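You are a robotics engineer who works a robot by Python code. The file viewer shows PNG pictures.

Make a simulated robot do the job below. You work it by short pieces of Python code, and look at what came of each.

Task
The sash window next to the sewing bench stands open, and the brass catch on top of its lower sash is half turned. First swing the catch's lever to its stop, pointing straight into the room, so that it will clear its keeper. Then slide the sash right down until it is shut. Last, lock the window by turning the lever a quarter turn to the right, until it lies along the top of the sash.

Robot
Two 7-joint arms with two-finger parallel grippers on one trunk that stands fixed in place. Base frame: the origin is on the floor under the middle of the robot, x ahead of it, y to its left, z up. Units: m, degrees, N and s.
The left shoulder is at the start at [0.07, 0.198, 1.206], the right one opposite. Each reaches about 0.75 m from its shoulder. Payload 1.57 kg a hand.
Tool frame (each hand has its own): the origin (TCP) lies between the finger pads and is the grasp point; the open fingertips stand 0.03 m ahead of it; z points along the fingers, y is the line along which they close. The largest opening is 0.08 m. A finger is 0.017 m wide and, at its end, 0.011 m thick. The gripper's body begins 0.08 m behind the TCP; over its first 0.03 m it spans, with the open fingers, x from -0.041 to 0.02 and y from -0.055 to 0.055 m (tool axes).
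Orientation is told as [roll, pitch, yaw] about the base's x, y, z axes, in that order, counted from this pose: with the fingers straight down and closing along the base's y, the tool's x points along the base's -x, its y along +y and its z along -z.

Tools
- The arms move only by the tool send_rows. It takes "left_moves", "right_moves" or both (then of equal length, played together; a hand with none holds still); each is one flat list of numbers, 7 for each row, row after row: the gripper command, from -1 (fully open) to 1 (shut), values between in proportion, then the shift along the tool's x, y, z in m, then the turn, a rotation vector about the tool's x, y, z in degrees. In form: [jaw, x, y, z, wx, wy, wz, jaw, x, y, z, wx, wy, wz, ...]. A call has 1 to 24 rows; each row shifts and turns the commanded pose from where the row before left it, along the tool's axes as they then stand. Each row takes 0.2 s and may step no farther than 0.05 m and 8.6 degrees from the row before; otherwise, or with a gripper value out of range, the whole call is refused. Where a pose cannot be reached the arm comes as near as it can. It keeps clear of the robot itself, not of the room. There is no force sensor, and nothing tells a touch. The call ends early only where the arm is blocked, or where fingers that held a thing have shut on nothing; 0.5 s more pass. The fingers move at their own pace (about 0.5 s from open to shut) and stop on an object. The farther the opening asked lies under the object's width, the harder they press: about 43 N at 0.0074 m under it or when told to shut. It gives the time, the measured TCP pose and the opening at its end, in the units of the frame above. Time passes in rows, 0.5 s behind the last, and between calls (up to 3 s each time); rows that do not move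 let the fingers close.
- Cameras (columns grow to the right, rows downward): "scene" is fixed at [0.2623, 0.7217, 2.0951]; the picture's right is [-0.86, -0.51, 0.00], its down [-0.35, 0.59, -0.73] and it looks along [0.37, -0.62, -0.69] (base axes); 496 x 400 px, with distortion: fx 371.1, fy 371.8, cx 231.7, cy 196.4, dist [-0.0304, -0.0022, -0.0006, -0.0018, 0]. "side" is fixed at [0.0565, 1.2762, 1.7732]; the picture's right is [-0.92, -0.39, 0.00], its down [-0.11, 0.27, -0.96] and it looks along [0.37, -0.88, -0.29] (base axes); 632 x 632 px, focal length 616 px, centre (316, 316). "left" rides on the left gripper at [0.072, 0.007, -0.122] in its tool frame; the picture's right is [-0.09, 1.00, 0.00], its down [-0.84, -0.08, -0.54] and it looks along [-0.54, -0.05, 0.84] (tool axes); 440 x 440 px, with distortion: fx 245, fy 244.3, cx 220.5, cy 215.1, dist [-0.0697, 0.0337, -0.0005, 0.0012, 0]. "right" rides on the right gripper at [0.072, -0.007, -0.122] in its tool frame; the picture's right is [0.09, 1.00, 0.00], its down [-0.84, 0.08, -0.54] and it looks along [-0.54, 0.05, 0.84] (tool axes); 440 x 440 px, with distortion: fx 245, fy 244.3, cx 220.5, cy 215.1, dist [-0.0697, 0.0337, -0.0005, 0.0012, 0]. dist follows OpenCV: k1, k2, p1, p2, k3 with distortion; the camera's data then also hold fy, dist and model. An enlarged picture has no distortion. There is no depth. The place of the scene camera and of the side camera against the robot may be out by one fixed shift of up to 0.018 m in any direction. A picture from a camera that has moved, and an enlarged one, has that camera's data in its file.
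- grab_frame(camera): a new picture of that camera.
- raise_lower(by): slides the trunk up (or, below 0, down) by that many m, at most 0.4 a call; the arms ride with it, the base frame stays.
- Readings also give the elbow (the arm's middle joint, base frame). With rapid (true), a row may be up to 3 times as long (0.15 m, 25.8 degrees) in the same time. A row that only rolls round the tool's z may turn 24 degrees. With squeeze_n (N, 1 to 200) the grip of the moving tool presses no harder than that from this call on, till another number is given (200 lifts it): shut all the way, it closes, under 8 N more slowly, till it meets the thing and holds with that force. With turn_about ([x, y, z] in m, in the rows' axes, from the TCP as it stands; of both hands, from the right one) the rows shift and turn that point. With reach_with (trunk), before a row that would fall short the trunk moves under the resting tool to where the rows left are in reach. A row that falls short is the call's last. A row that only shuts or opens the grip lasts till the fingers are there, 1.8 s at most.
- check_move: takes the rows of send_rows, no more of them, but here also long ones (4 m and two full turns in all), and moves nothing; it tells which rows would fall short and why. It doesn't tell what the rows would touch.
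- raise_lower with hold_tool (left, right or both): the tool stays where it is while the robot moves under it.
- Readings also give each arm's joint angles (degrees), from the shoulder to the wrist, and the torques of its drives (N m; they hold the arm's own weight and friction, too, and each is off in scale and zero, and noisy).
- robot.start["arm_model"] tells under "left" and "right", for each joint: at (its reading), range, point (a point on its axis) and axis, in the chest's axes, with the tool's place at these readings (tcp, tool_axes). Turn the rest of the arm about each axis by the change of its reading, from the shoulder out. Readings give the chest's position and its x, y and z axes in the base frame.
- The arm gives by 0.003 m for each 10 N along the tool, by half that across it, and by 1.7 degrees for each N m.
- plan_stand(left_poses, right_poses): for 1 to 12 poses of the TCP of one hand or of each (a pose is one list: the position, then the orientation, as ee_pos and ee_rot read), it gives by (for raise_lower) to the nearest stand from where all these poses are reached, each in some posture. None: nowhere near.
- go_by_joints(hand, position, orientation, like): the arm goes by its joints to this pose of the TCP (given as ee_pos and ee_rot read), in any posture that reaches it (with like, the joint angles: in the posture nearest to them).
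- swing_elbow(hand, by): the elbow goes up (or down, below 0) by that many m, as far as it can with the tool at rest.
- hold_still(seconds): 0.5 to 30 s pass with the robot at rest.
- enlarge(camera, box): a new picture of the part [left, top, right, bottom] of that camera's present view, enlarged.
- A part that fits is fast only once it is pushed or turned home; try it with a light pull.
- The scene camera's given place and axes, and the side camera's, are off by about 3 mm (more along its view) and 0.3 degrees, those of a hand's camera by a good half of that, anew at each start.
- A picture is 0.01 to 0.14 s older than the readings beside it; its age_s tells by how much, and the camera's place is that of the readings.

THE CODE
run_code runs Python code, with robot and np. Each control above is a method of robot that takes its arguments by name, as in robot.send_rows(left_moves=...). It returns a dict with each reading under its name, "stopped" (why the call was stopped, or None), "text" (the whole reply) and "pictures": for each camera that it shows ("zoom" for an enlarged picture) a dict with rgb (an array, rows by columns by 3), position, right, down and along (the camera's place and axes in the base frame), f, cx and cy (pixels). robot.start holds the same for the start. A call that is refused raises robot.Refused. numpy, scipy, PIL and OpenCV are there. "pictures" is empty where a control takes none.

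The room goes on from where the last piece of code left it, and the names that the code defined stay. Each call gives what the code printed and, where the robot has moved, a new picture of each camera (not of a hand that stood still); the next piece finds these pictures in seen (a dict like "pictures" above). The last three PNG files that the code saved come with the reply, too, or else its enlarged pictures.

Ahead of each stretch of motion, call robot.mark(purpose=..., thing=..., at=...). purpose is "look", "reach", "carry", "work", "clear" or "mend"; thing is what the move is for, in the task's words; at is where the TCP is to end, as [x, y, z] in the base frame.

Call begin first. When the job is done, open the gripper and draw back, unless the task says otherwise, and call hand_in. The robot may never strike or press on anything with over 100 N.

Request:
begin()

```text
The code runs in /workdir/runs/start0.
time: 0.0
left_ee_pos: [0.4831, 0.198, 1.2918]
left_ee_rot: [0.1, 0.1, 0.0]
left_width: 0.0799
left_joint angles: [135.7, 29.6, -102.4, 66.5, 122.9, -115.2, 40.0]
left_joint torques: [13.3, -1.0, 6.36, -0.79, -0.86, -0.03, 0.0]
left_elbow: [0.2329, 0.2983, 1.3666]
right_ee_pos: [0.3867, -0.1981, 1.3364]
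right_ee_rot: [0.0, 0.0, -0.2]
right_width: 0.0798
right_joint angles: [-16.3, 146.5, 57.2, 82.7, 145.2, -113.0, 42.8]
right_joint torques: [7.41, 2.04, 3.22, -4.5, -0.67, 0.0, 0.03]
right_elbow: [0.1478, -0.3177, 1.4155]
trunk travel left (down, up): [-0.78, 0.16]
chest position: [0.0024, 0.0009, 1.2051]
chest axes: [[1.0, 0.0, -0.0025], [0.0, 1.0, 0.0], [0.0025, 0.0, 1.0]]
at 0 s; pictures: scene, right, left, side
```

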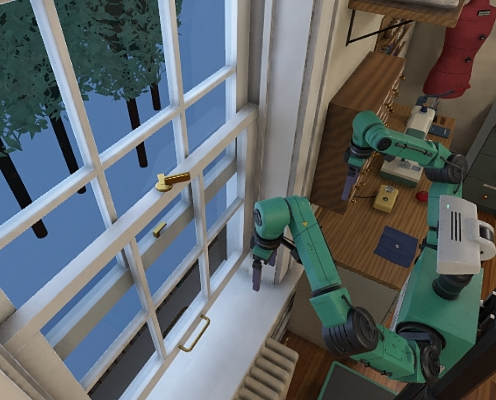

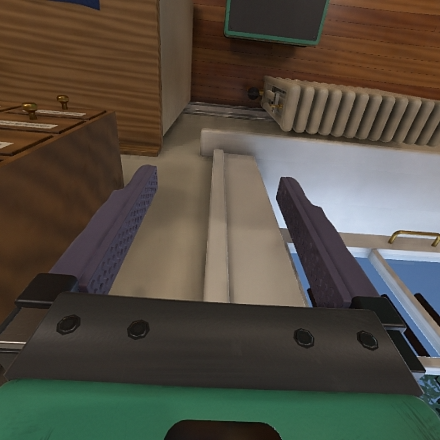

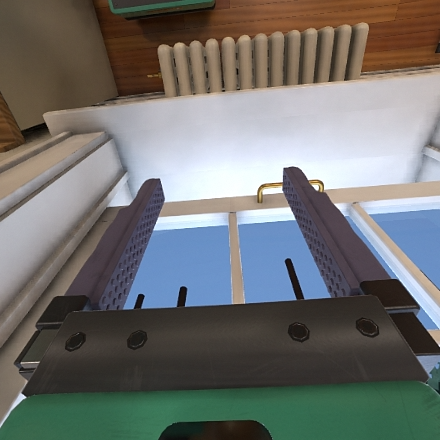

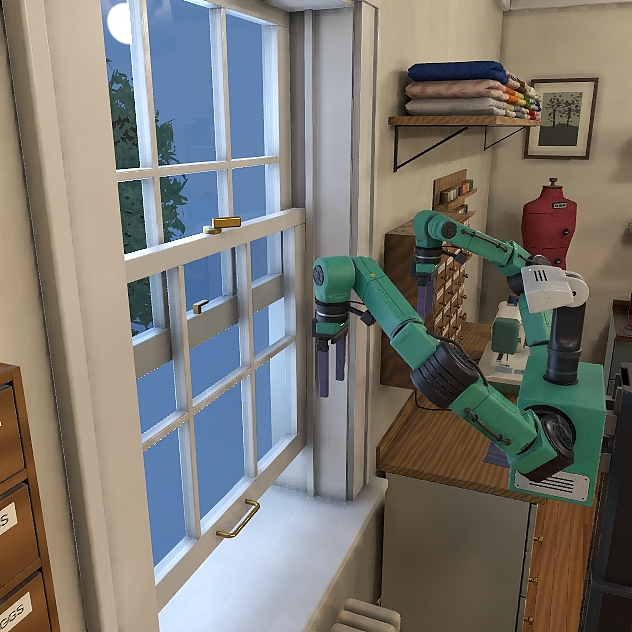

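```python
import json
for k,v in robot.start.items():
    if k not in('pictures','text'): print(k, v)
for c,p in robot.start['pictures'].items():
    print(c,{k:v for k,v in p.items() if k!='rgb'})
z1=robot.enlarge(camera='scene',box=[135,145,215,225])
z2=robot.enlarge(camera='side',box=[180,180,270,270])
print({k:v for k,v in z1['pictures']['zoom'].items() if k!='rgb'}, z1['pictures']['zoom']['rgb'].shape)
print({k:v for k,v in z2['pictures']['zoom'].items() if k!='rgb'}, z2['pictures']['zoom']['rgb'].shape)
```

```text
stopped None
time 0.0
left_ee_pos [0.4831, 0.198, 1.2918]
left_ee_rot [0.1, 0.1, 0.0]
left_width 0.0799
left_joint angles [135.7, 29.6, -102.4, 66.5, 122.9, -115.2, 40.0]
left_joint torques [13.3, -1.0, 6.36, -0.79, -0.86, -0.03, 0.0]
left_elbow [0.2329, 0.2983, 1.3666]
right_ee_pos [0.3867, -0.1981, 1.3364]
right_ee_rot [0.0, 0.0, -0.2]
right_width 0.0798
right_joint angles [-16.3, 146.5, 57.2, 82.7, 145.2, -113.0, 42.8]
right_joint torques [7.41, 2.04, 3.22, -4.5, -0.67, 0.0, 0.03]
right_elbow [0.1478, -0.3177, 1.4155]
trunk travel left (down, up) [-0.78, 0.16]
chest position [0.0024, 0.0009, 1.2051]
chest axes [[1.0, 0.0, -0.0025], [0.0, 1.0, 0.0], [0.0025, 0.0, 1.0]]
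arm_model {'left': {'at': [135.66, 29.59, -102.44, 66.48, 122.93, -115.18, 39.98], 'range': [[-66.0, 170.0], [-23.0, 147.0], [-147.0, 147.0], [2.0, 144.0], [-164.0, 164.0], [-115.0, 115.0], [-172.0, 172.0]], 'point': [[0.067, 0.1336, 0.0005], [0.067, 0.1984, 0.0005], [0.1125, 0.2354, 0.0472], [0.2321, 0.2982, 0.1616], [0.3053, 0.2671, 0.2144], [0.4763, 0.1984, 0.2976], [0.4765, 0.1984, 0.2426]], 'axis': [[0.0, -1.0, 0.0], [-0.7169, 0.0, 0.6972], [-0.6063, -0.4938, -0.6234], [0.6259, 0.1872, -0.7571], [-0.6918, 0.5815, -0.4281], [-0.6425, -0.7663, -0.0026], [-0.0039, -0.0001, 1.0]], 'slides': [False, False, False, False, False, False, False], 'tcp': [0.4771, 0.1984, 0.0876], 'tool_axes': [[-1.0, 0.0, -0.0039], [0.0, 1.0, 0.0001], [0.0039, 0.0001, -1.0]]}, 'right': {'at': [-16.34, 146.47, 57.17, 82.68, 145.21, -113.0, 42.79], 'range': [[-66.0, 170.0], [-23.0, 147.0], [-147.0, 147.0], [2.0, 144.0], [-164.0, 164.0], [-115.0, 115.0], [-172.0, 172.0]], 'point': [[0.067, -0.1335, 0.0005], [0.067, -0.1983, 0.0005], [0.0845, -0.2397, 0.0605], [0.1432, -0.3169, 0.2087], [0.2089, -0.2776, 0.2656], [0.3786, -0.1987, 0.3422], [0.3788, -0.1987, 0.2872]], 'axis': [[0.0, -1.0, 0.0], [-0.9603, 0.0, 0.279], [0.2325, -0.5524, 0.8005], [-0.7234, 0.4519, 0.522], [0.6744, 0.6244, 0.3941], [0.6785, -0.7346, 0.0029], [0.0046, 0.0003, -1.0]], 'slides': [False, False, False, False, False, False, False], 'tcp': [0.3796, -0.1986, 0.1322], 'tool_axes': [[-1.0, 0.001, -0.0046], [0.001, 1.0, 0.0003], [0.0046, 0.0003, -1.0]]}}
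scene {'position': array([0.2623, 0.7217, 2.0951]), 'right': array([-0.8601, -0.5101,  0.    ]), 'down': array([-0.3508,  0.5915, -0.726 ]), 'along': array([ 0.3703, -0.6245, -0.6877]), 'f': 371.1, 'cx': 231.7, 'cy': 196.4, 'fy': 371.8, 'dist': array([-0.0304, -0.0022, -0.0006, -0.0018,  0.    ]), 'model': 'radial', 'age_s': 0.076}
right {'position': array([ 0.3152, -0.2069,  1.4584]), 'right': array([-9.140e-02,  9.958e-01, -1.000e-04]), 'down': array([0.8375, 0.0769, 0.5411]), 'along': array([ 0.5388,  0.0494, -0.841 ]), 'f': 245.0, 'cx': 220.5, 'cy': 215.1, 'fy': 244.3, 'dist': array([-0.0697,  0.0337, -0.0005,  0.0012,  0.    ]), 'model': 'radial', 'age_s': 0.028}
left {'position': array([0.411 , 0.2058, 1.4137]), 'right': array([ 9.280e-02,  9.956e-01, -2.000e-04]), 'down': array([ 0.8367, -0.0779,  0.5421]), 'along': array([ 0.5398, -0.0505, -0.8403]), 'f': 245.0, 'cx': 220.5, 'cy': 215.1, 'fy': 244.3, 'dist': array([-0.0697,  0.0337, -0.0005,  0.0012,  0.    ]), 'model': 'radial', 'age_s': 0.05}
side {'position': array([0.0565, 1.2762, 1.7732]), 'right': array([-0.9227, -0.3856,  0.    ]), 'down': array([-0.113 ,  0.2704, -0.9561]), 'along': array([ 0.3686, -0.8822, -0.2931]), 'f': 615.5, 'cx': 316.0, 'cy': 316.0, 'age_s': 0.088}
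{'position': array([0.2623, 0.7217, 2.0951]), 'right': array([-0.8601, -0.5101,  0.    ]), 'down': array([-0.3508,  0.5915, -0.726 ]), 'along': array([ 0.3703, -0.6245, -0.6877]), 'f': 1830.3, 'cx': 527.9, 'cy': 253.2, 'age_s': 0.076} (394, 496, 3)
{'position': array([0.0565, 1.2762, 1.7732]), 'right': array([-0.9227, -0.3856,  0.    ]), 'down': array([-0.113 ,  0.2704, -0.9561]), 'along': array([ 0.3686, -0.8822, -0.2931]), 'f': 4322.5, 'cx': 955.0, 'cy': 955.0, 'age_s': 0.088} (632, 632, 3)
at 0 s; pictures: 002_zoom.png, 003_zoom.png
```

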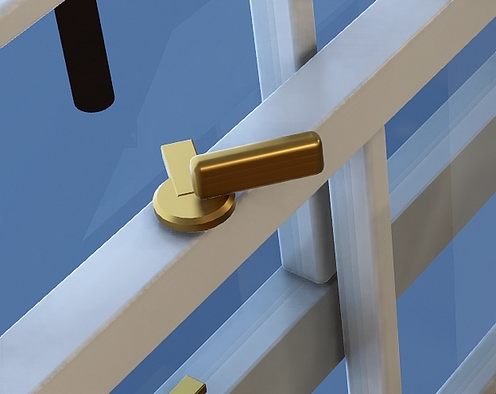

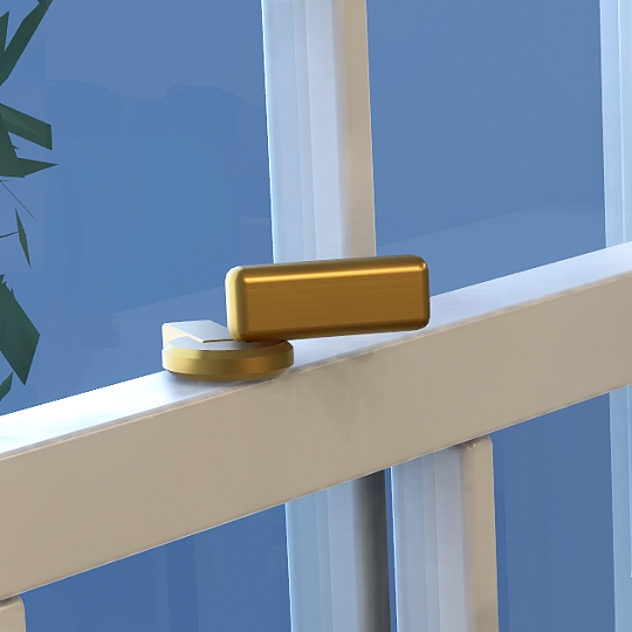

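```python
import cv2
from PIL import Image
from scipy.spatial.transform import Rotation as Rot
Z1=z1['pictures']['zoom'];Z2=z2['pictures']['zoom']
def ray(p,u,v):
    fy=p.get('fy',p['f'])
    if 'dist' in p and p['dist'] is not None:
        K=np.array([[p['f'],0,p['cx']],[0,fy,p['cy']],[0,0,1]])
        x,y=cv2.undistortPoints(np.array([[[u,v]]],float),K,np.array(p['dist'],float))[0,0]
    else:
        x=(u-p['cx'])/p['f'];y=(v-p['cy'])/fy
    d=np.array(p['right'])*x+np.array(p['down'])*y+np.array(p['along'])
    return np.array(p['position'],float),d/np.linalg.norm(d)
def tri(*obs):
    A=np.zeros((3,3));b=np.zeros(3);rs=[]
    for p,u,v in obs:
        o,d=ray(p,u,v);M=np.eye(3)-np.outer(d,d);A+=M;b+=M@o;rs.append((o,d))
    X=np.linalg.solve(A,b)
    return X.round(4),[round(float(np.linalg.norm(np.cross(X-o,d))),4) for o,d in rs]
def proj(p,X):
    X=np.array(X,float)-p['position']
    c=np.array([X@p['right'],X@p['down'],X@p['along']])
    fy=p.get('fy',p['f'])
    if 'dist' in p and p['dist'] is not None:
        K=np.array([[p['f'],0,p['cx']],[0,fy,p['cy']],[0,0,1]])
        return cv2.projectPoints(c.reshape(1,1,3),np.zeros(3),np.zeros(3),K,np.array(p['dist'],float))[0].ravel()
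    return np.array([p['cx']+p['f']*c[0]/c[2],p['cy']+fy*c[1]/c[2]])
def hit(p,u,v,axis,val):
    o,d=ray(p,u,v);t=(val-o[axis])/d[axis];return (o+t*d).round(4)
print('base top centre',tri((Z1,194,200),(Z2,228,346)))
print('lever tip top',tri((Z1,316,137),(Z2,422,260)))
print('lever root top',tri((Z1,195,162),(Z2,234,269)))
z3=robot.enlarge(camera='scene',box=[160,295,240,365]);Z3=z3['pictures']['zoom']
z4=robot.enlarge(camera='side',box=[195,470,285,560]);Z4=z4['pictures']['zoom']
z5=robot.enlarge(camera='side',box=[165,270,245,350]);Z5=z5['pictures']['zoom']
```

```text
base top centre (array([0.6663, 0.3094, 1.5942]), [0.0001, 0.0001])
lever tip top (array([0.6313, 0.2689, 1.6134]), [0.0005, 0.0005])
lever root top (array([0.6644, 0.3074, 1.614 ]), [0.0003, 0.0003])
at 0 s; pictures: 004_zoom.png, 005_zoom.png, 006_zoom.png
```

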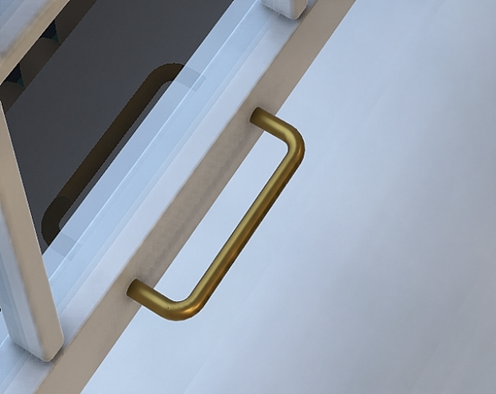

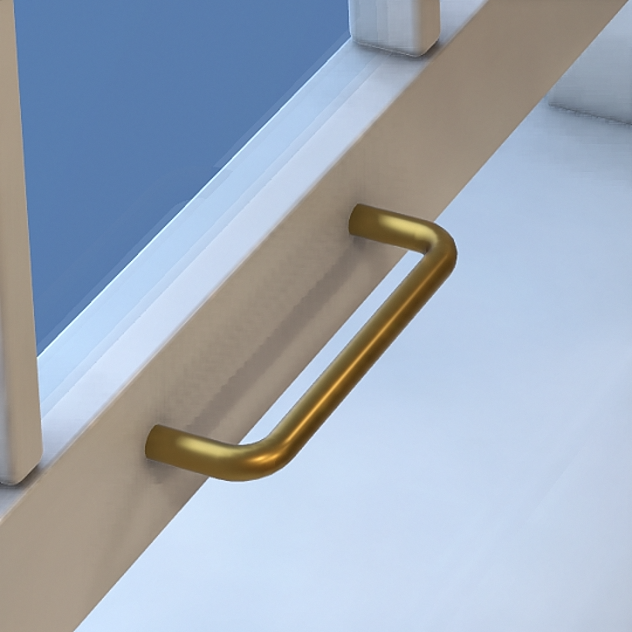

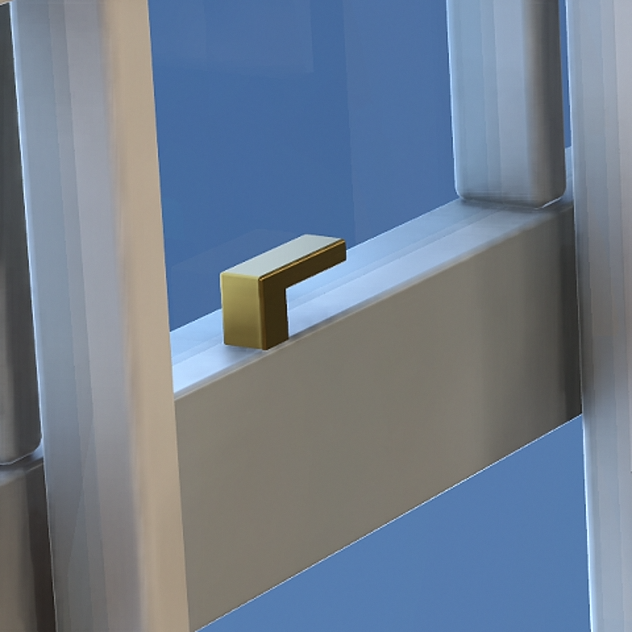

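```python
print('handle foot R',tri((Z3,255,115),(Z4,356,219)))
print('handle foot L',tri((Z3,133,289),(Z4,153,442)))
print('handle corner R',tri((Z3,297,145),(Z4,444,250)))
print('handle corner L',tri((Z3,179,311),(Z4,255,463)))
z6=robot.enlarge(camera='left',box=[245,155,335,225]);Z6=z6['pictures']['zoom']
z7=robot.enlarge(camera='right',box=[370,205,440,265]);Z7=z7['pictures']['zoom']
z8=robot.enlarge(camera='scene',box=[125,200,195,260]);Z8=z8['pictures']['zoom']
```

```text
handle foot R (array([0.6565, 0.2478, 0.9838]), [0.0018, 0.0018])
handle foot L (array([0.6565, 0.368 , 0.9834]), [0.0013, 0.0013])
handle corner R (array([0.6248, 0.2502, 0.9823]), [0.0025, 0.0025])
handle corner L (array([0.6265, 0.3642, 0.9824]), [0.0029, 0.0029])
at 0 s; pictures: 007_zoom.png, 008_zoom.png, 009_zoom.png
```

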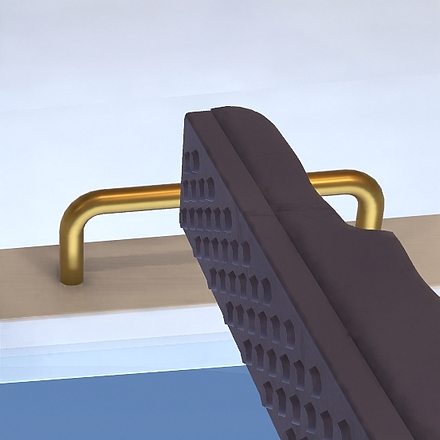

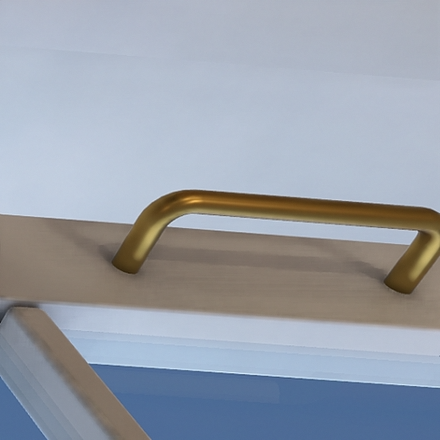

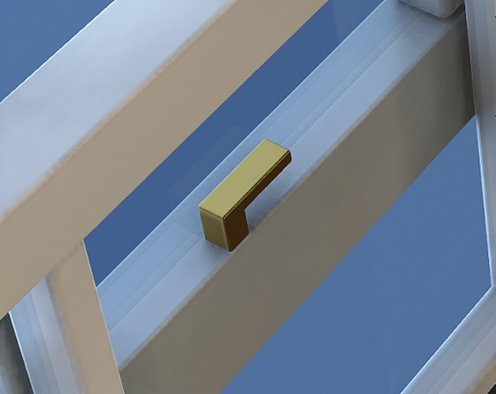

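```python
print('hand cams foot R',tri((Z6,71,280),(Z7,125,267)))
# ray distances
for nm,X in [('R',np.array([0.6565,0.2478,0.9838])),('L',np.array([0.6565,0.368,0.9834]))]:
    print(nm,proj(Z6,X),proj(Z7,X))
print('keeper top corners')
print(tri((Z8,223,217),(Z5,260,278)), tri((Z8,291,150),(Z5,345,239)), tri((Z8,199,206),(Z5,221,273)),tri((Z8,267,139),(Z5,306,234)))
print('keeper foot', tri((Z8,231,252),(Z5,265,350)))
S=robot.start['pictures']
Image.fromarray(S['side']['rgb']).resize((1264,1264),Image.LANCZOS).save('a.png')
Image.fromarray(S['scene']['rgb']).resize((1240,1000),Image.LANCZOS).save('b.png')
```

```text
hand cams foot R (array([0.6659, 0.2622, 0.9807]), [0.0006, 0.0006])
R [ 37.07123709 268.48188036] [107.21702173 250.32966666]
L [328.05399507 244.46175037] [380.50407764 270.14920445]
keeper top corners
(array([0.6945, 0.33  , 1.4517]), [0.0006, 0.0006]) (array([0.6937, 0.2931, 1.4519]), [0.0004, 0.0004]) (array([0.705 , 0.3305, 1.4519]), [0.0004, 0.0004]) (array([0.7045, 0.2934, 1.4521]), [0.0002, 0.0002])
keeper foot (array([0.6938, 0.3305, 1.4339]), [0.0005, 0.0005])
at 0 s; pictures: a.png, b.png
```

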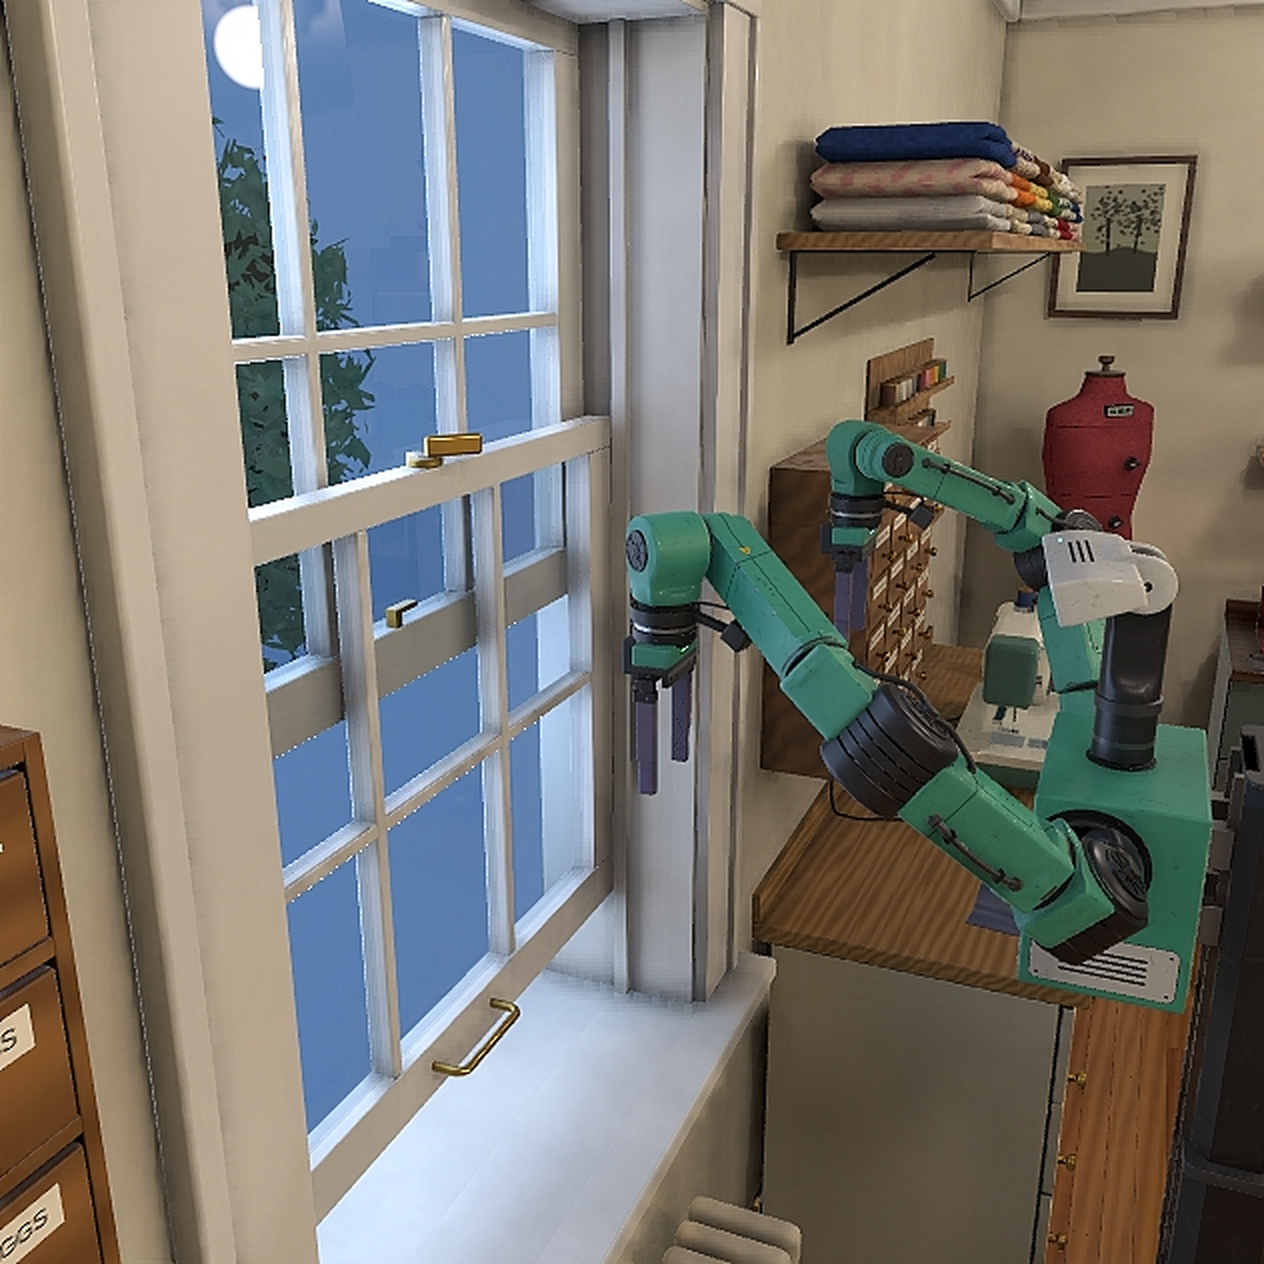

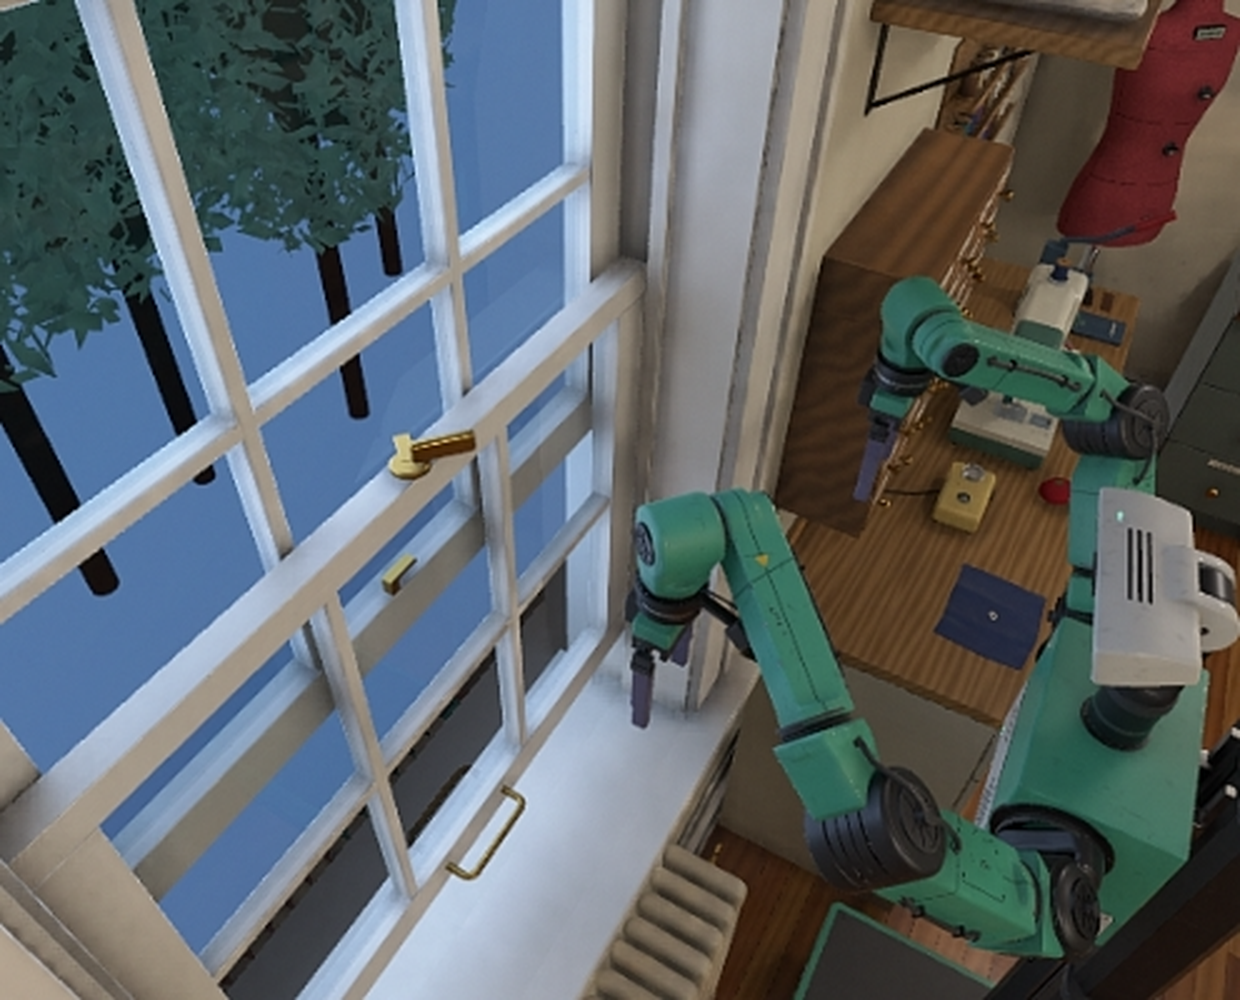

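```python
za=robot.enlarge(camera='side',box=[295,335,365,405])['pictures']['zoom']
zb=robot.enlarge(camera='scene',box=[232,245,294,295])['pictures']['zoom']
def draw(p,pts,name,scale=1,col=(255,0,0)):
    im=np.ascontiguousarray(p['rgb']).copy()
    if scale!=1: im=cv2.resize(im,None,fx=scale,fy=scale,interpolation=cv2.INTER_CUBIC)
    for X in pts:
        u,v=proj(p,X)
        cv2.circle(im,(int(round((u+.5)*scale-.5)),int(round((v+.5)*scale-.5))),2,col,-1)
    Image.fromarray(im).save(name)
T=np.array([0.4831,0.198,1.2918])
pts=[T+[sx*0.0085,sy*(0.04+t),-0.03] for sx in(-1,1) for sy in(-1,1) for t in (0,0.011)]
off=np.array([0.009,0.014,-0.003])
draw(za,[p-off for p in pts],'a.png');draw(zb,[p-off for p in pts],'b.png')
```

```text
at 0 s; pictures: a.png, b.png
```

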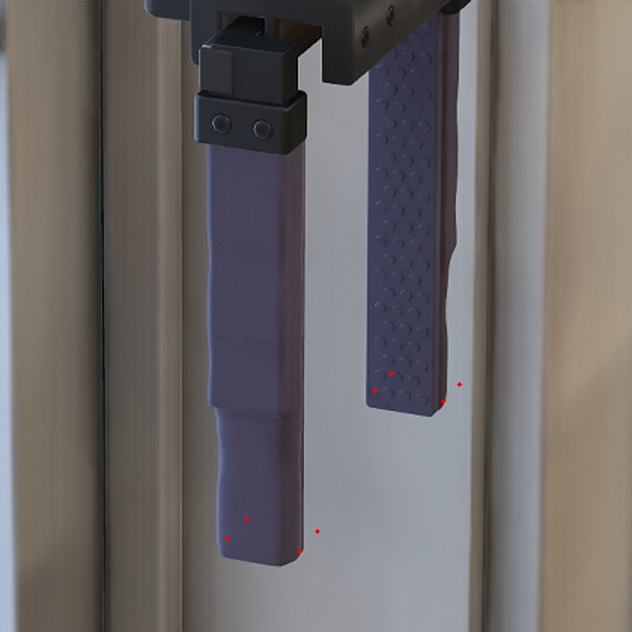

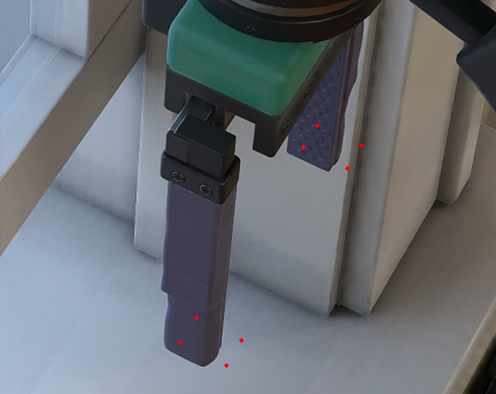

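```python
a=tri((za,400,412),(zb,309,162));print(a, T+[0,-0.04,-0.03]-a[0])
a=tri((za,252,562),(zb,186,357));print(a, T+[0,0.051,-0.03]-a[0])
sd=S['side'];sc=S['scene']
# top rail
print('rail front top edge',[hit(Z2,u,v,0,0.6545) for u,v in[(0,457),(632,270)]])
print('rail back top edge',[hit(Z2,u,v,2,1.586) for u,v in[(0,415),(632,242)]])
print('rail front top edge',[hit(Z1,u,v,2,1.586) for u,v in[(60,383),(480,0)]])
print('rail back top edge',[hit(Z1,u,v,2,1.586) for u,v in[(0,337),(377,0)]])
print('rail front top edge',[hit(Z2,u,v,2,1.586) for u,v in[(0,457),(632,270)]])
print('rail end', tri((sd,610/2-.25,420/2-.25),(sc,645/2.5-.3,270/2.5-.3)))
print('jamb bottom corner', tri((sd,697/2-.25,1001/2-.25),(sc,690/2.5-.3,711/2.5-.3)))
# right hand fingertips check
TR=np.array([0.3867,-0.1981,1.3364])
zc=robot.enlarge(camera='side',box=[400,275,450,325])['pictures']['zoom']
zd=robot.enlarge(camera='scene',box=[325,165,375,205])['pictures']['zoom']
off=np.array([0.006,0.012,0.001])
pts=[TR+[sx*0.0085,sy*(0.04+t),-0.03] for sx in(-1,1) for sy in(-1,1) for t in (0,0.011)]
draw(zc,[p-off for p in pts],'a.png');draw(zd,[p-off for p in pts],'b.png')
```

```text
(array([0.4775, 0.145 , 1.2604]), [0.0017, 0.0017]) [0.0056 0.013  0.0014]
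(array([0.478 , 0.2358, 1.2603]), [0.0015, 0.0015]) [0.0051 0.0132 0.0015]
rail front top edge [array([0.6545, 0.4303, 1.5863]), array([0.6545, 0.0995, 1.5873])]
rail back top edge [array([0.6888, 0.3806, 1.586 ]), array([0.6873, 0.0346, 1.586 ])]
rail front top edge [array([0.6516, 0.4103, 1.586 ]), array([0.6449, 0.121 , 1.586 ])]
rail back top edge [array([0.6876, 0.4037, 1.586 ]), array([0.6869, 0.1458, 1.586 ])]
rail front top edge [array([0.6556, 0.4288, 1.586 ]), array([0.6587, 0.0912, 1.586 ])]
rail end (array([ 0.6507, -0.0726,  1.5859]), [0.0015, 0.0015])
jamb bottom corner (array([ 0.5383, -0.0988,  0.803 ]), [0.0022, 0.0022])
at 0 s; pictures: a.png, b.png
```

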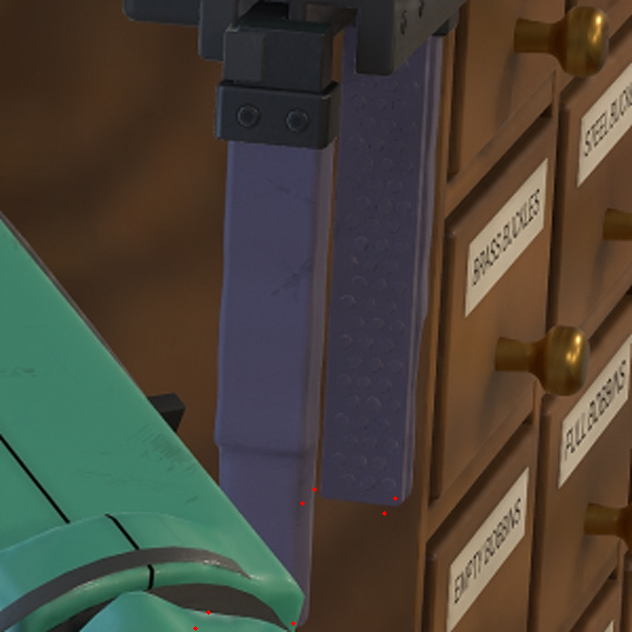

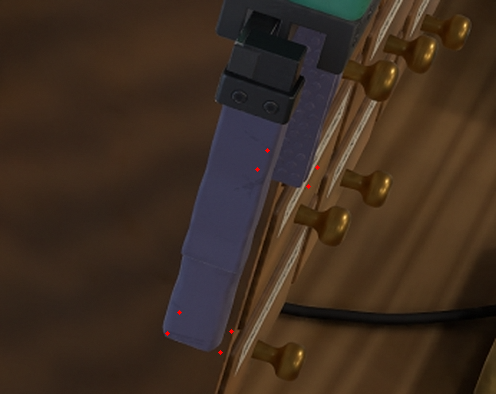

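```python
off=np.array([0.006,0.013,0.001])
print('shelf near front corner',tri((sd,992/2,233/2),(sc,1146/2.5,38/2.5)))
print('shelf bracket bottom',tri((sd,791/2,342/2),(sc,869/2.5,110/2.5)))
print('drawers top corner',tri((sd,771/2,468/2),(sc,826/2.5,258/2.5)))
def lever_pts(P,ang,L=0.057,w=0.006,z0=0.001,z1=0.021,r0=0.0):
    a=np.radians(ang);d=np.array([-np.cos(a),-np.sin(a),0]);n=np.array([-d[1],d[0],0])
    return [P+d*r+n*s*w+[0,0,z] for r in(r0,L) for s in(-1,1) for z in(z0,z1)]
def disc(P,r=0.0165,z=0): return [P+[r*np.cos(t),r*np.sin(t),z] for t in np.linspace(0,6.28,24)]
P=np.array([0.6663,0.3094,1.5942])
pts=lever_pts(P,49)+disc(P,z=-0.002)
draw(Z1,pts,'a.png',2);draw(Z2,pts,'b.png',2)
for th in(15,25,30,35):
    t=np.radians(th);d=np.array([np.cos(t),0,-np.sin(t)])
    poses=[list(np.array(p)-0.03*d)+[0,-(90-th),0] for p in[(0.65,0.30,1.603),(0.626,0.357,1.603),(0.68,0.322,1.605),(0.68,0.322,1.44),(0.63,0.288,1.45),(0.666,0.239,1.45)]]
    print(th,robot.plan_stand(left_poses=poses)['text'])
```

```text
shelf near front corner (array([ 0.2675, -0.4042,  1.7989]), [0.001, 0.001])
shelf bracket bottom (array([ 0.537 , -0.4487,  1.6553]), [0.0023, 0.0023])
drawers top corner (array([ 0.5358, -0.3703,  1.4894]), [0.0008, 0.0008])
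15 by: None
25 by: None
30 by: None
35 by: None
at 0 s; pictures: scene, side, a.png, b.png
```

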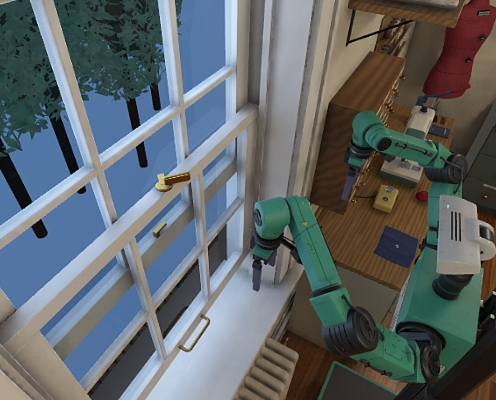

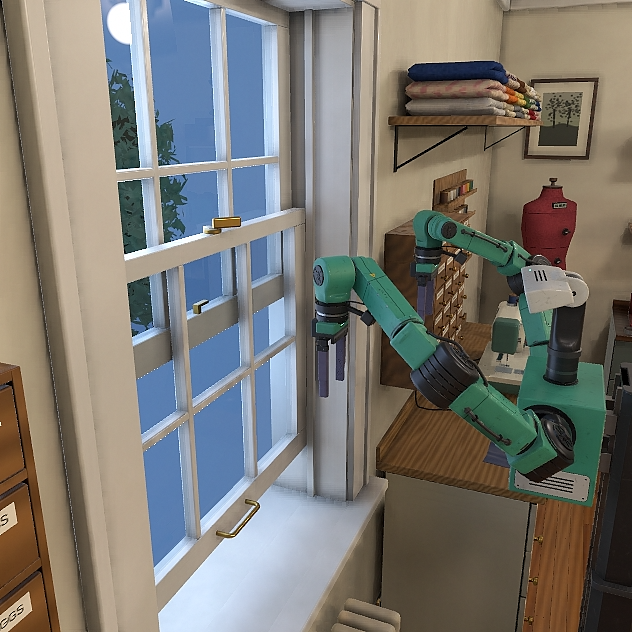

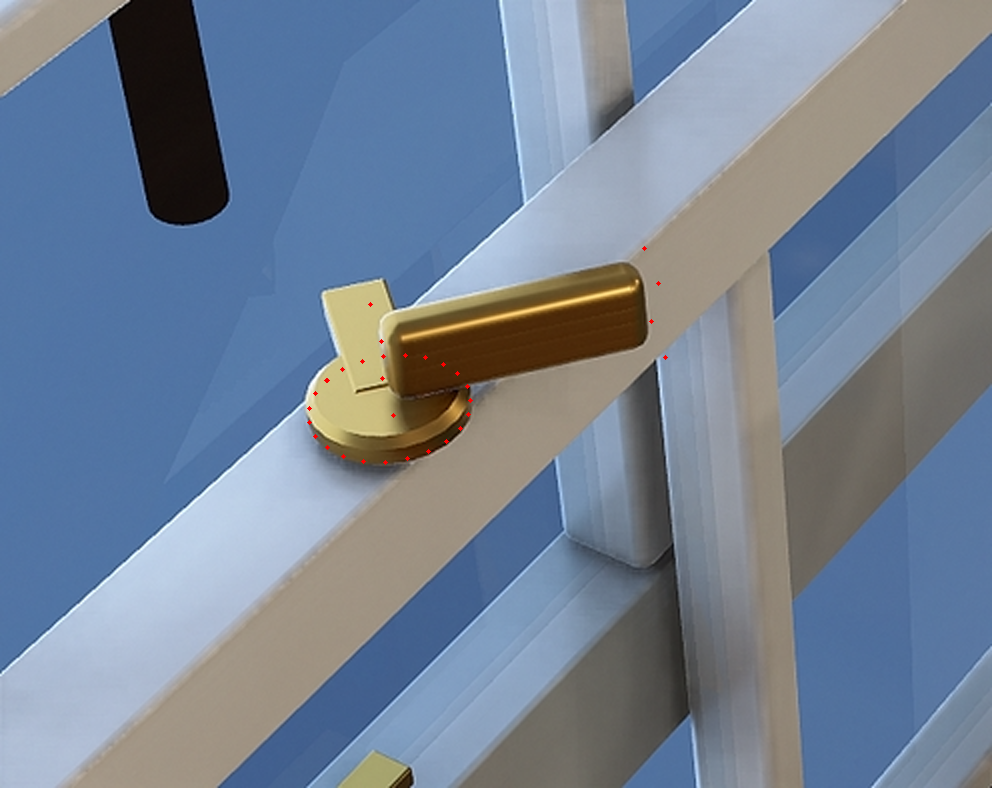

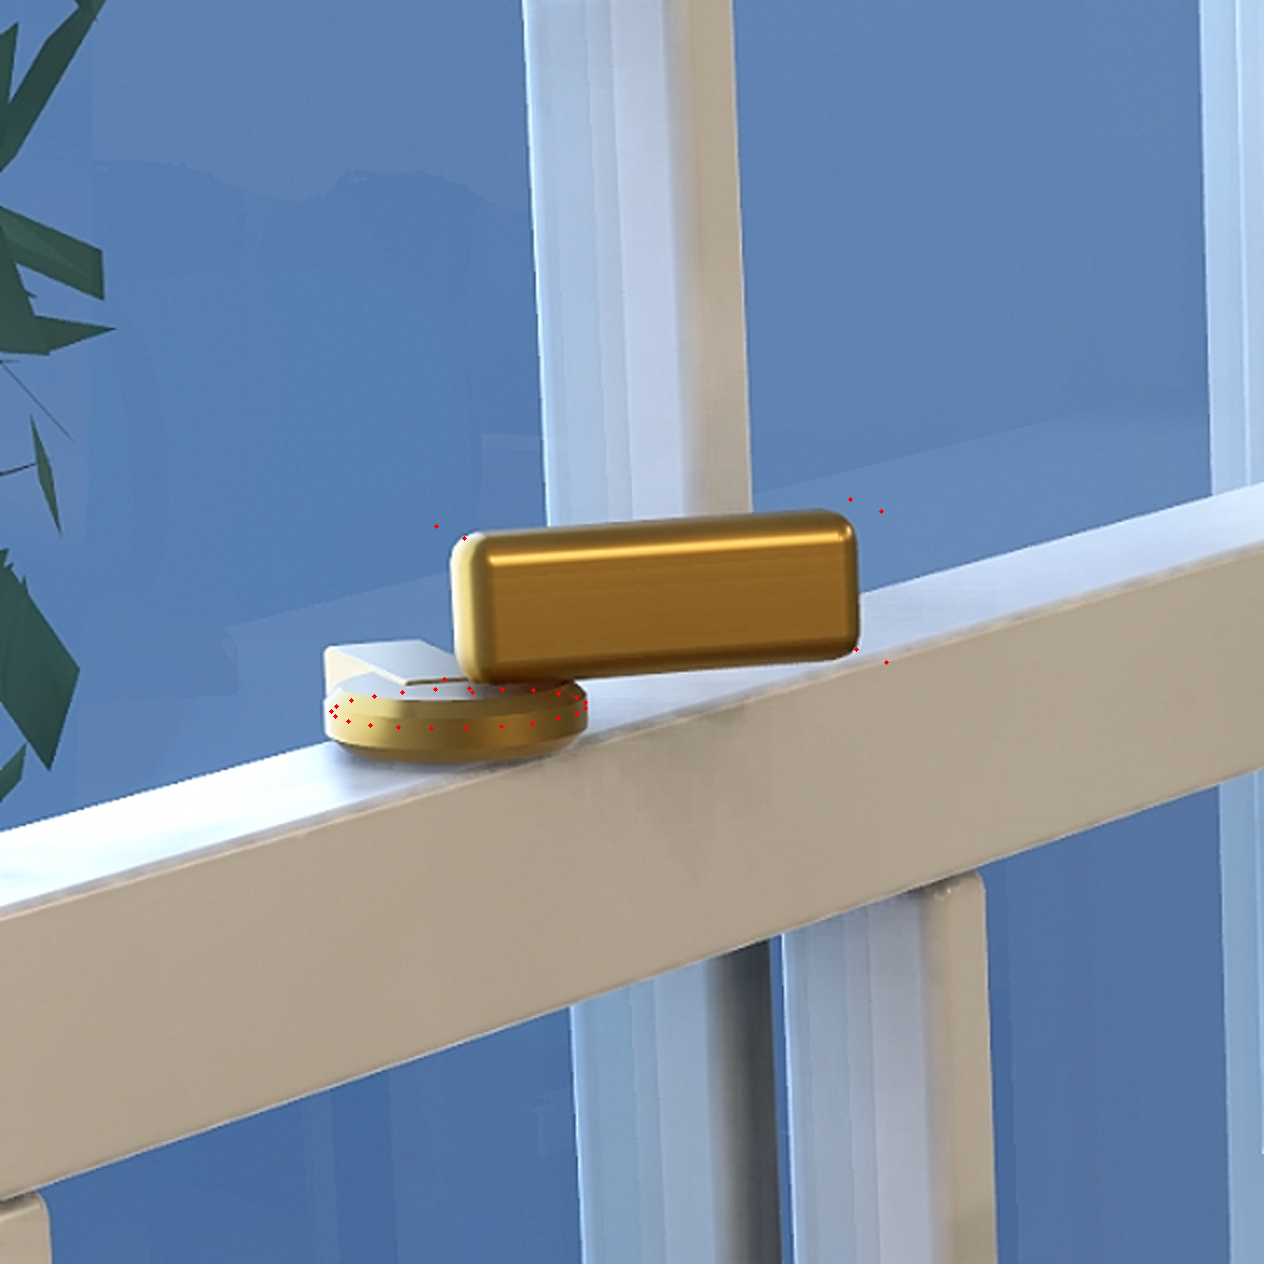

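```python
print(robot.plan_stand(left_poses=[[0.4831,0.198,1.2918,0,0,0]])['text'])
for th in(0,15,30):
    t=np.radians(th);d=np.array([np.cos(t),0,-np.sin(t)])
    for p in[(0.65,0.30,1.603),(0.68,0.322,1.605),(0.68,0.322,1.44),(0.63,0.288,1.45),(0.666,0.239,1.45)]:
        pose=[round(float(x),4) for x in np.array(p)-0.03*d]+[0,-(90-th),0]
        print(th,pose,robot.plan_stand(left_poses=[pose])['text'])
```

```text
by: 0.1
0 [0.62, 0.3, 1.603, 0, -90, 0] by: 0.1
0 [0.65, 0.322, 1.605, 0, -90, 0] by: 0.1
0 [0.65, 0.322, 1.44, 0, -90, 0] by: 0.1
0 [0.6, 0.288, 1.45, 0, -90, 0] by: 0.0
0 [0.636, 0.239, 1.45, 0, -90, 0] by: 0.0
15 [0.621, 0.3, 1.6108, 0, -75, 0] by: 0.1
15 [0.651, 0.322, 1.6128, 0, -75, 0] by: None
15 [0.651, 0.322, 1.4478, 0, -75, 0] by: 0.1
15 [0.601, 0.288, 1.4578, 0, -75, 0] by: 0.1
15 [0.637, 0.239, 1.4578, 0, -75, 0] by: 0.1
30 [0.624, 0.3, 1.618, 0, -60, 0] by: None
30 [0.654, 0.322, 1.62, 0, -60, 0] by: None
30 [0.654, 0.322, 1.455, 0, -60, 0] by: 0.1
30 [0.604, 0.288, 1.465, 0, -60, 0] by: 0.1
30 [0.64, 0.239, 1.465, 0, -60, 0] by: 0.1
at 0 s; pictures: scene, side
```

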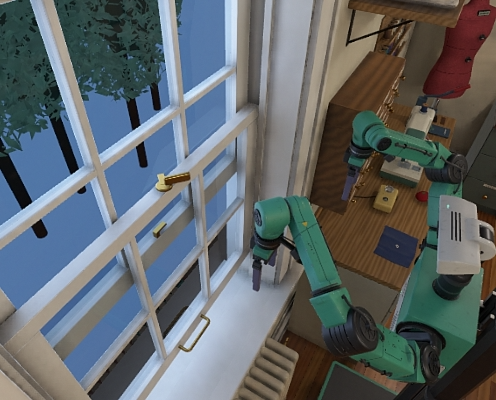

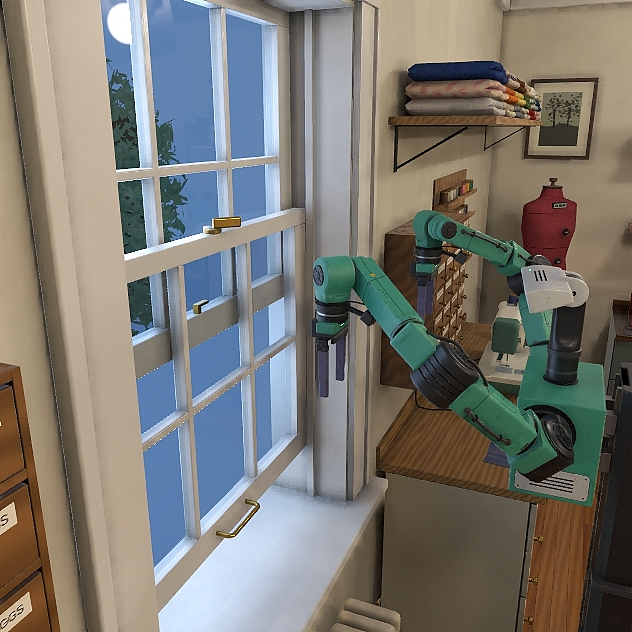

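```python
R0=Rot.from_matrix(np.diag([-1.,1,-1]))
def ori(rpy): return Rot.from_euler('xyz',rpy,degrees=True)*R0
def rows_for(p,R,way,jaw=-1):
    out=[]
    for q,Q in way:
        out+= [jaw]+list(R.inv().apply(np.array(q)-p))+list((R.inv()*Q).as_rotvec(degrees=True))
        p,R=np.array(q),Q
    return [float(x) for x in out]
def line(p,R,q,Q,n,ease=True):
    rv=(R.inv()*Q).as_rotvec();w=[]
    for i in range(1,n+1):
        s=i/n
        if ease: s=0.5*s+0.5*(3*s*s-2*s**3)
        w.append((p+(np.array(q)-p)*s,R*Rot.from_rotvec(rv*s)))
    return w
def show(r):
    for k in('stopped','time','left_ee_pos','left_ee_rot','left_width','left_joint angles','left_joint torques','left_elbow','chest position'): print(k,r.get(k))
TH=20;RT=ori([0,-(90-TH),0]);D=RT.apply([0,0,1])
pre=np.array([0.605,0.300,1.603])-0.03*D
robot.mark(purpose='reach',thing="the catch's lever",at=[float(x) for x in np.array([0.652,0.305,1.603])-0.03*D])
r=robot.raise_lower(by=0.15);show(r)
p=np.array(r['left_ee_pos']);R=ori(r['left_ee_rot'])
rows=rows_for(p,R,line(p,R,pre,RT,11))
print(pre,robot.check_move(left_moves=rows)['text'])
```

```text
stopped None
time 2.4
left_ee_pos [0.4839, 0.1979, 1.4401]
left_ee_rot [0.1, 0.1, 0.0]
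left_width 0.0799
left_joint angles [135.5, 29.6, -102.2, 66.5, 122.8, -115.3, 40.1]
left_joint torques [13.85, -1.59, 6.68, -0.91, -0.85, -0.11, -0.03]
left_elbow [0.2371, 0.2979, 1.5186]
chest position [0.0028, 0.0013, 1.3559]
[0.57680922 0.3        1.6132606 ] every row is in reach
at 2 s; pictures: scene, right, left, side
```

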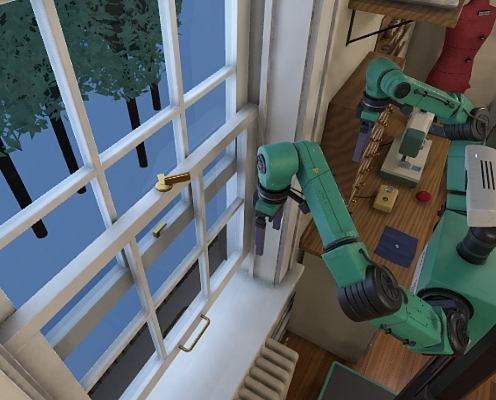

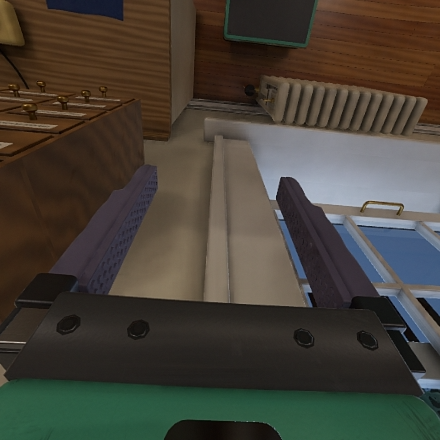

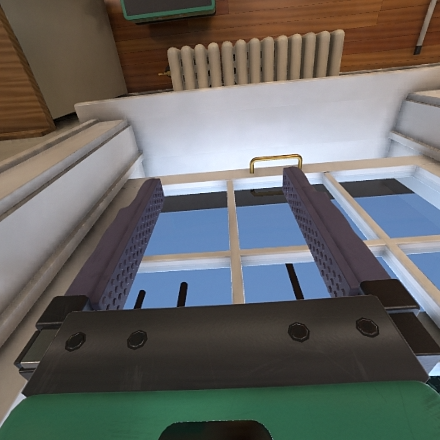

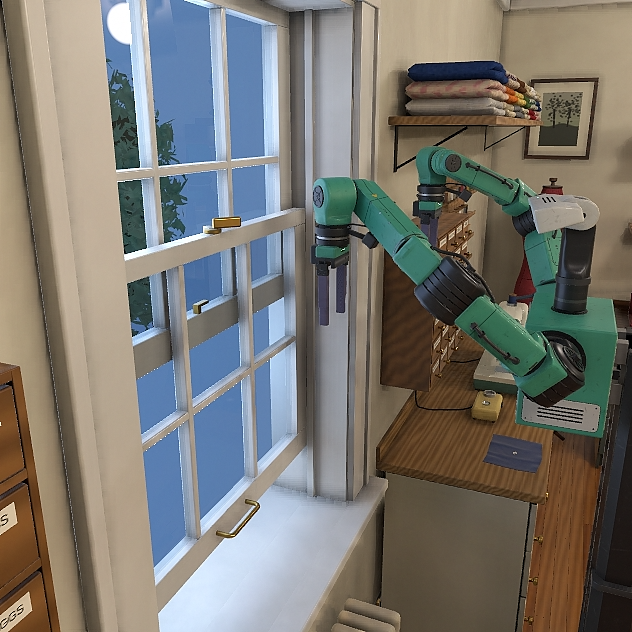

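```python
tip=lambda *a:(np.array(a)-0.03*D,RT)
chk=line(p,R,pre,RT,11)+[tip(0.652,0.305,1.603),tip(0.63,0.36,1.603),tip(0.685,0.31,1.603),tip(0.685,0.31,1.52),tip(0.685,0.31,1.435),tip(0.63,0.29,1.45),tip(0.67,0.235,1.45)]
c=robot.check_move(left_moves=rows_for(p,R,chk))['text'];print(c)
if 'every row' in c:
    r=robot.send_rows(left_moves=rows);show(r)
    A1=robot.enlarge(camera='scene',box=[135,145,235,225])['pictures']['zoom']
    A2=robot.enlarge(camera='side',box=[185,170,295,280])['pictures']['zoom']
    A3=robot.enlarge(camera='left',box=[140,90,320,270])['pictures']['zoom']
```

```text
every row is in reach
stopped None
time 5.5
left_ee_pos [0.5739, 0.3011, 1.6151]
left_ee_rot [0.2, -70.0, -0.2]
left_width 0.0799
left_joint angles [146.6, 54.8, -104.7, 89.1, 81.9, -64.3, 37.0]
left_joint torques [10.86, -4.22, 7.78, -0.51, -1.17, 0.47, 0.04]
left_elbow [0.1651, 0.3876, 1.4923]
chest position [0.0031, -0.0004, 1.3568]
at 6 s; pictures: scene, left, side, 041_zoom.png, 042_zoom.png, 043_zoom.png
```

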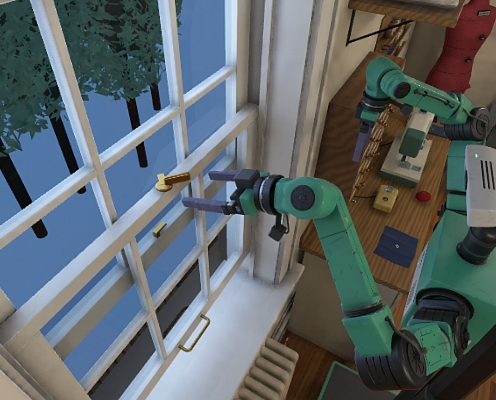

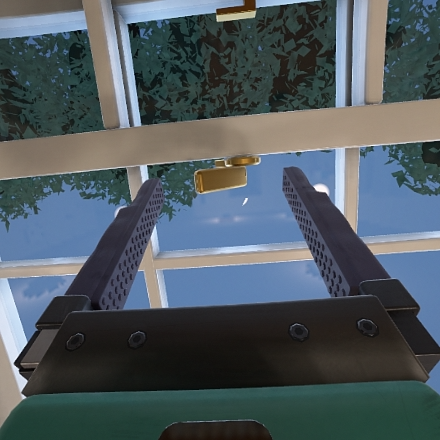

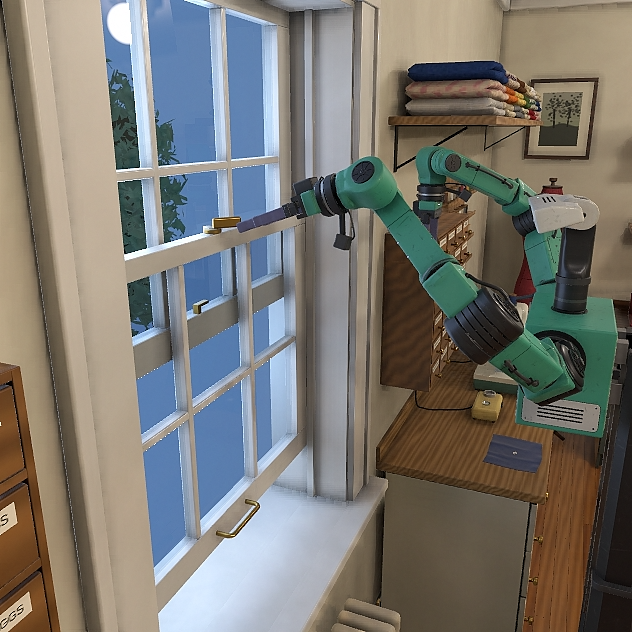

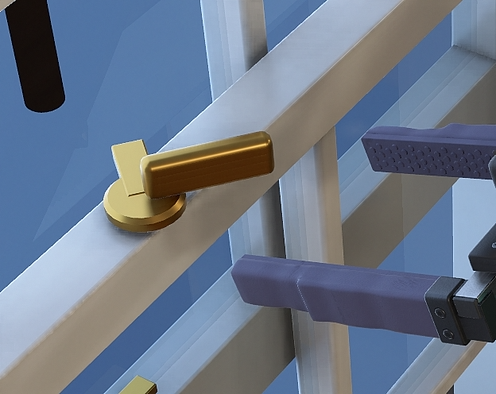

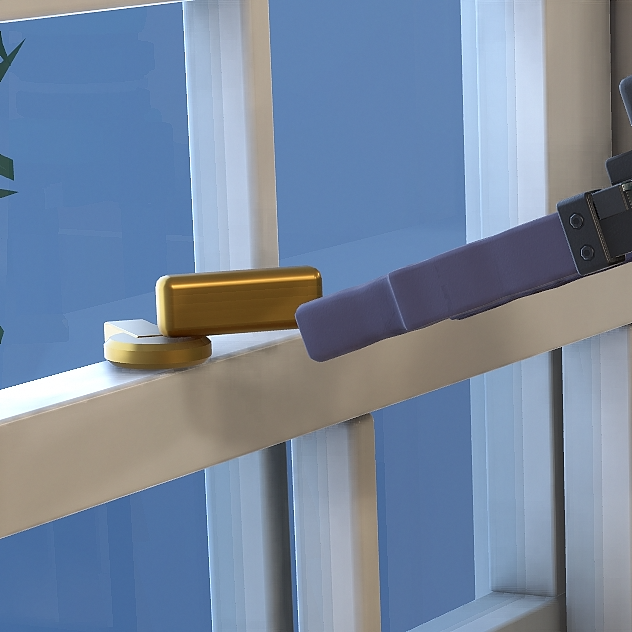

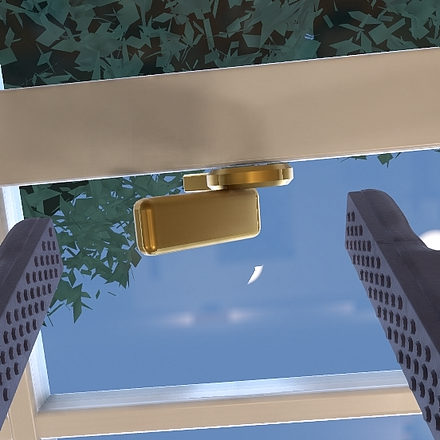

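```python
PB=P+off
pts=lever_pts(PB,48,L=0.055,w=0.005,z0=0.002,z1=0.021)+disc(PB,z=-0.002)
draw(A3,pts,'a.png',2)
def fing(r):
    p=np.array(r['left_ee_pos']);R=ori(r['left_ee_rot']);h=r['left_width']/2
    return [p+R.apply([sx*0.0085,sy*(h+t),0.03]) for sx in(-1,1) for sy in(-1,1) for t in (0,0.011)]
g=robot.grab_frame(camera='left');show(g)
draw(A1,[x-off for x in fing(r)],'b.png',2);draw(A2,[x-off for x in fing(r)],'c.png',2)
print(hit(A3,250,176,0,0.672),A3['position'])
```

```text
stopped None
time None
left_ee_pos None
left_ee_rot None
left_width None
left_joint angles None
left_joint torques None
left_elbow None
chest position None
[0.672  0.322  1.5915] [0.4345 0.3086 1.589 ]
at 6 s; pictures: a.png, b.png, c.png
```

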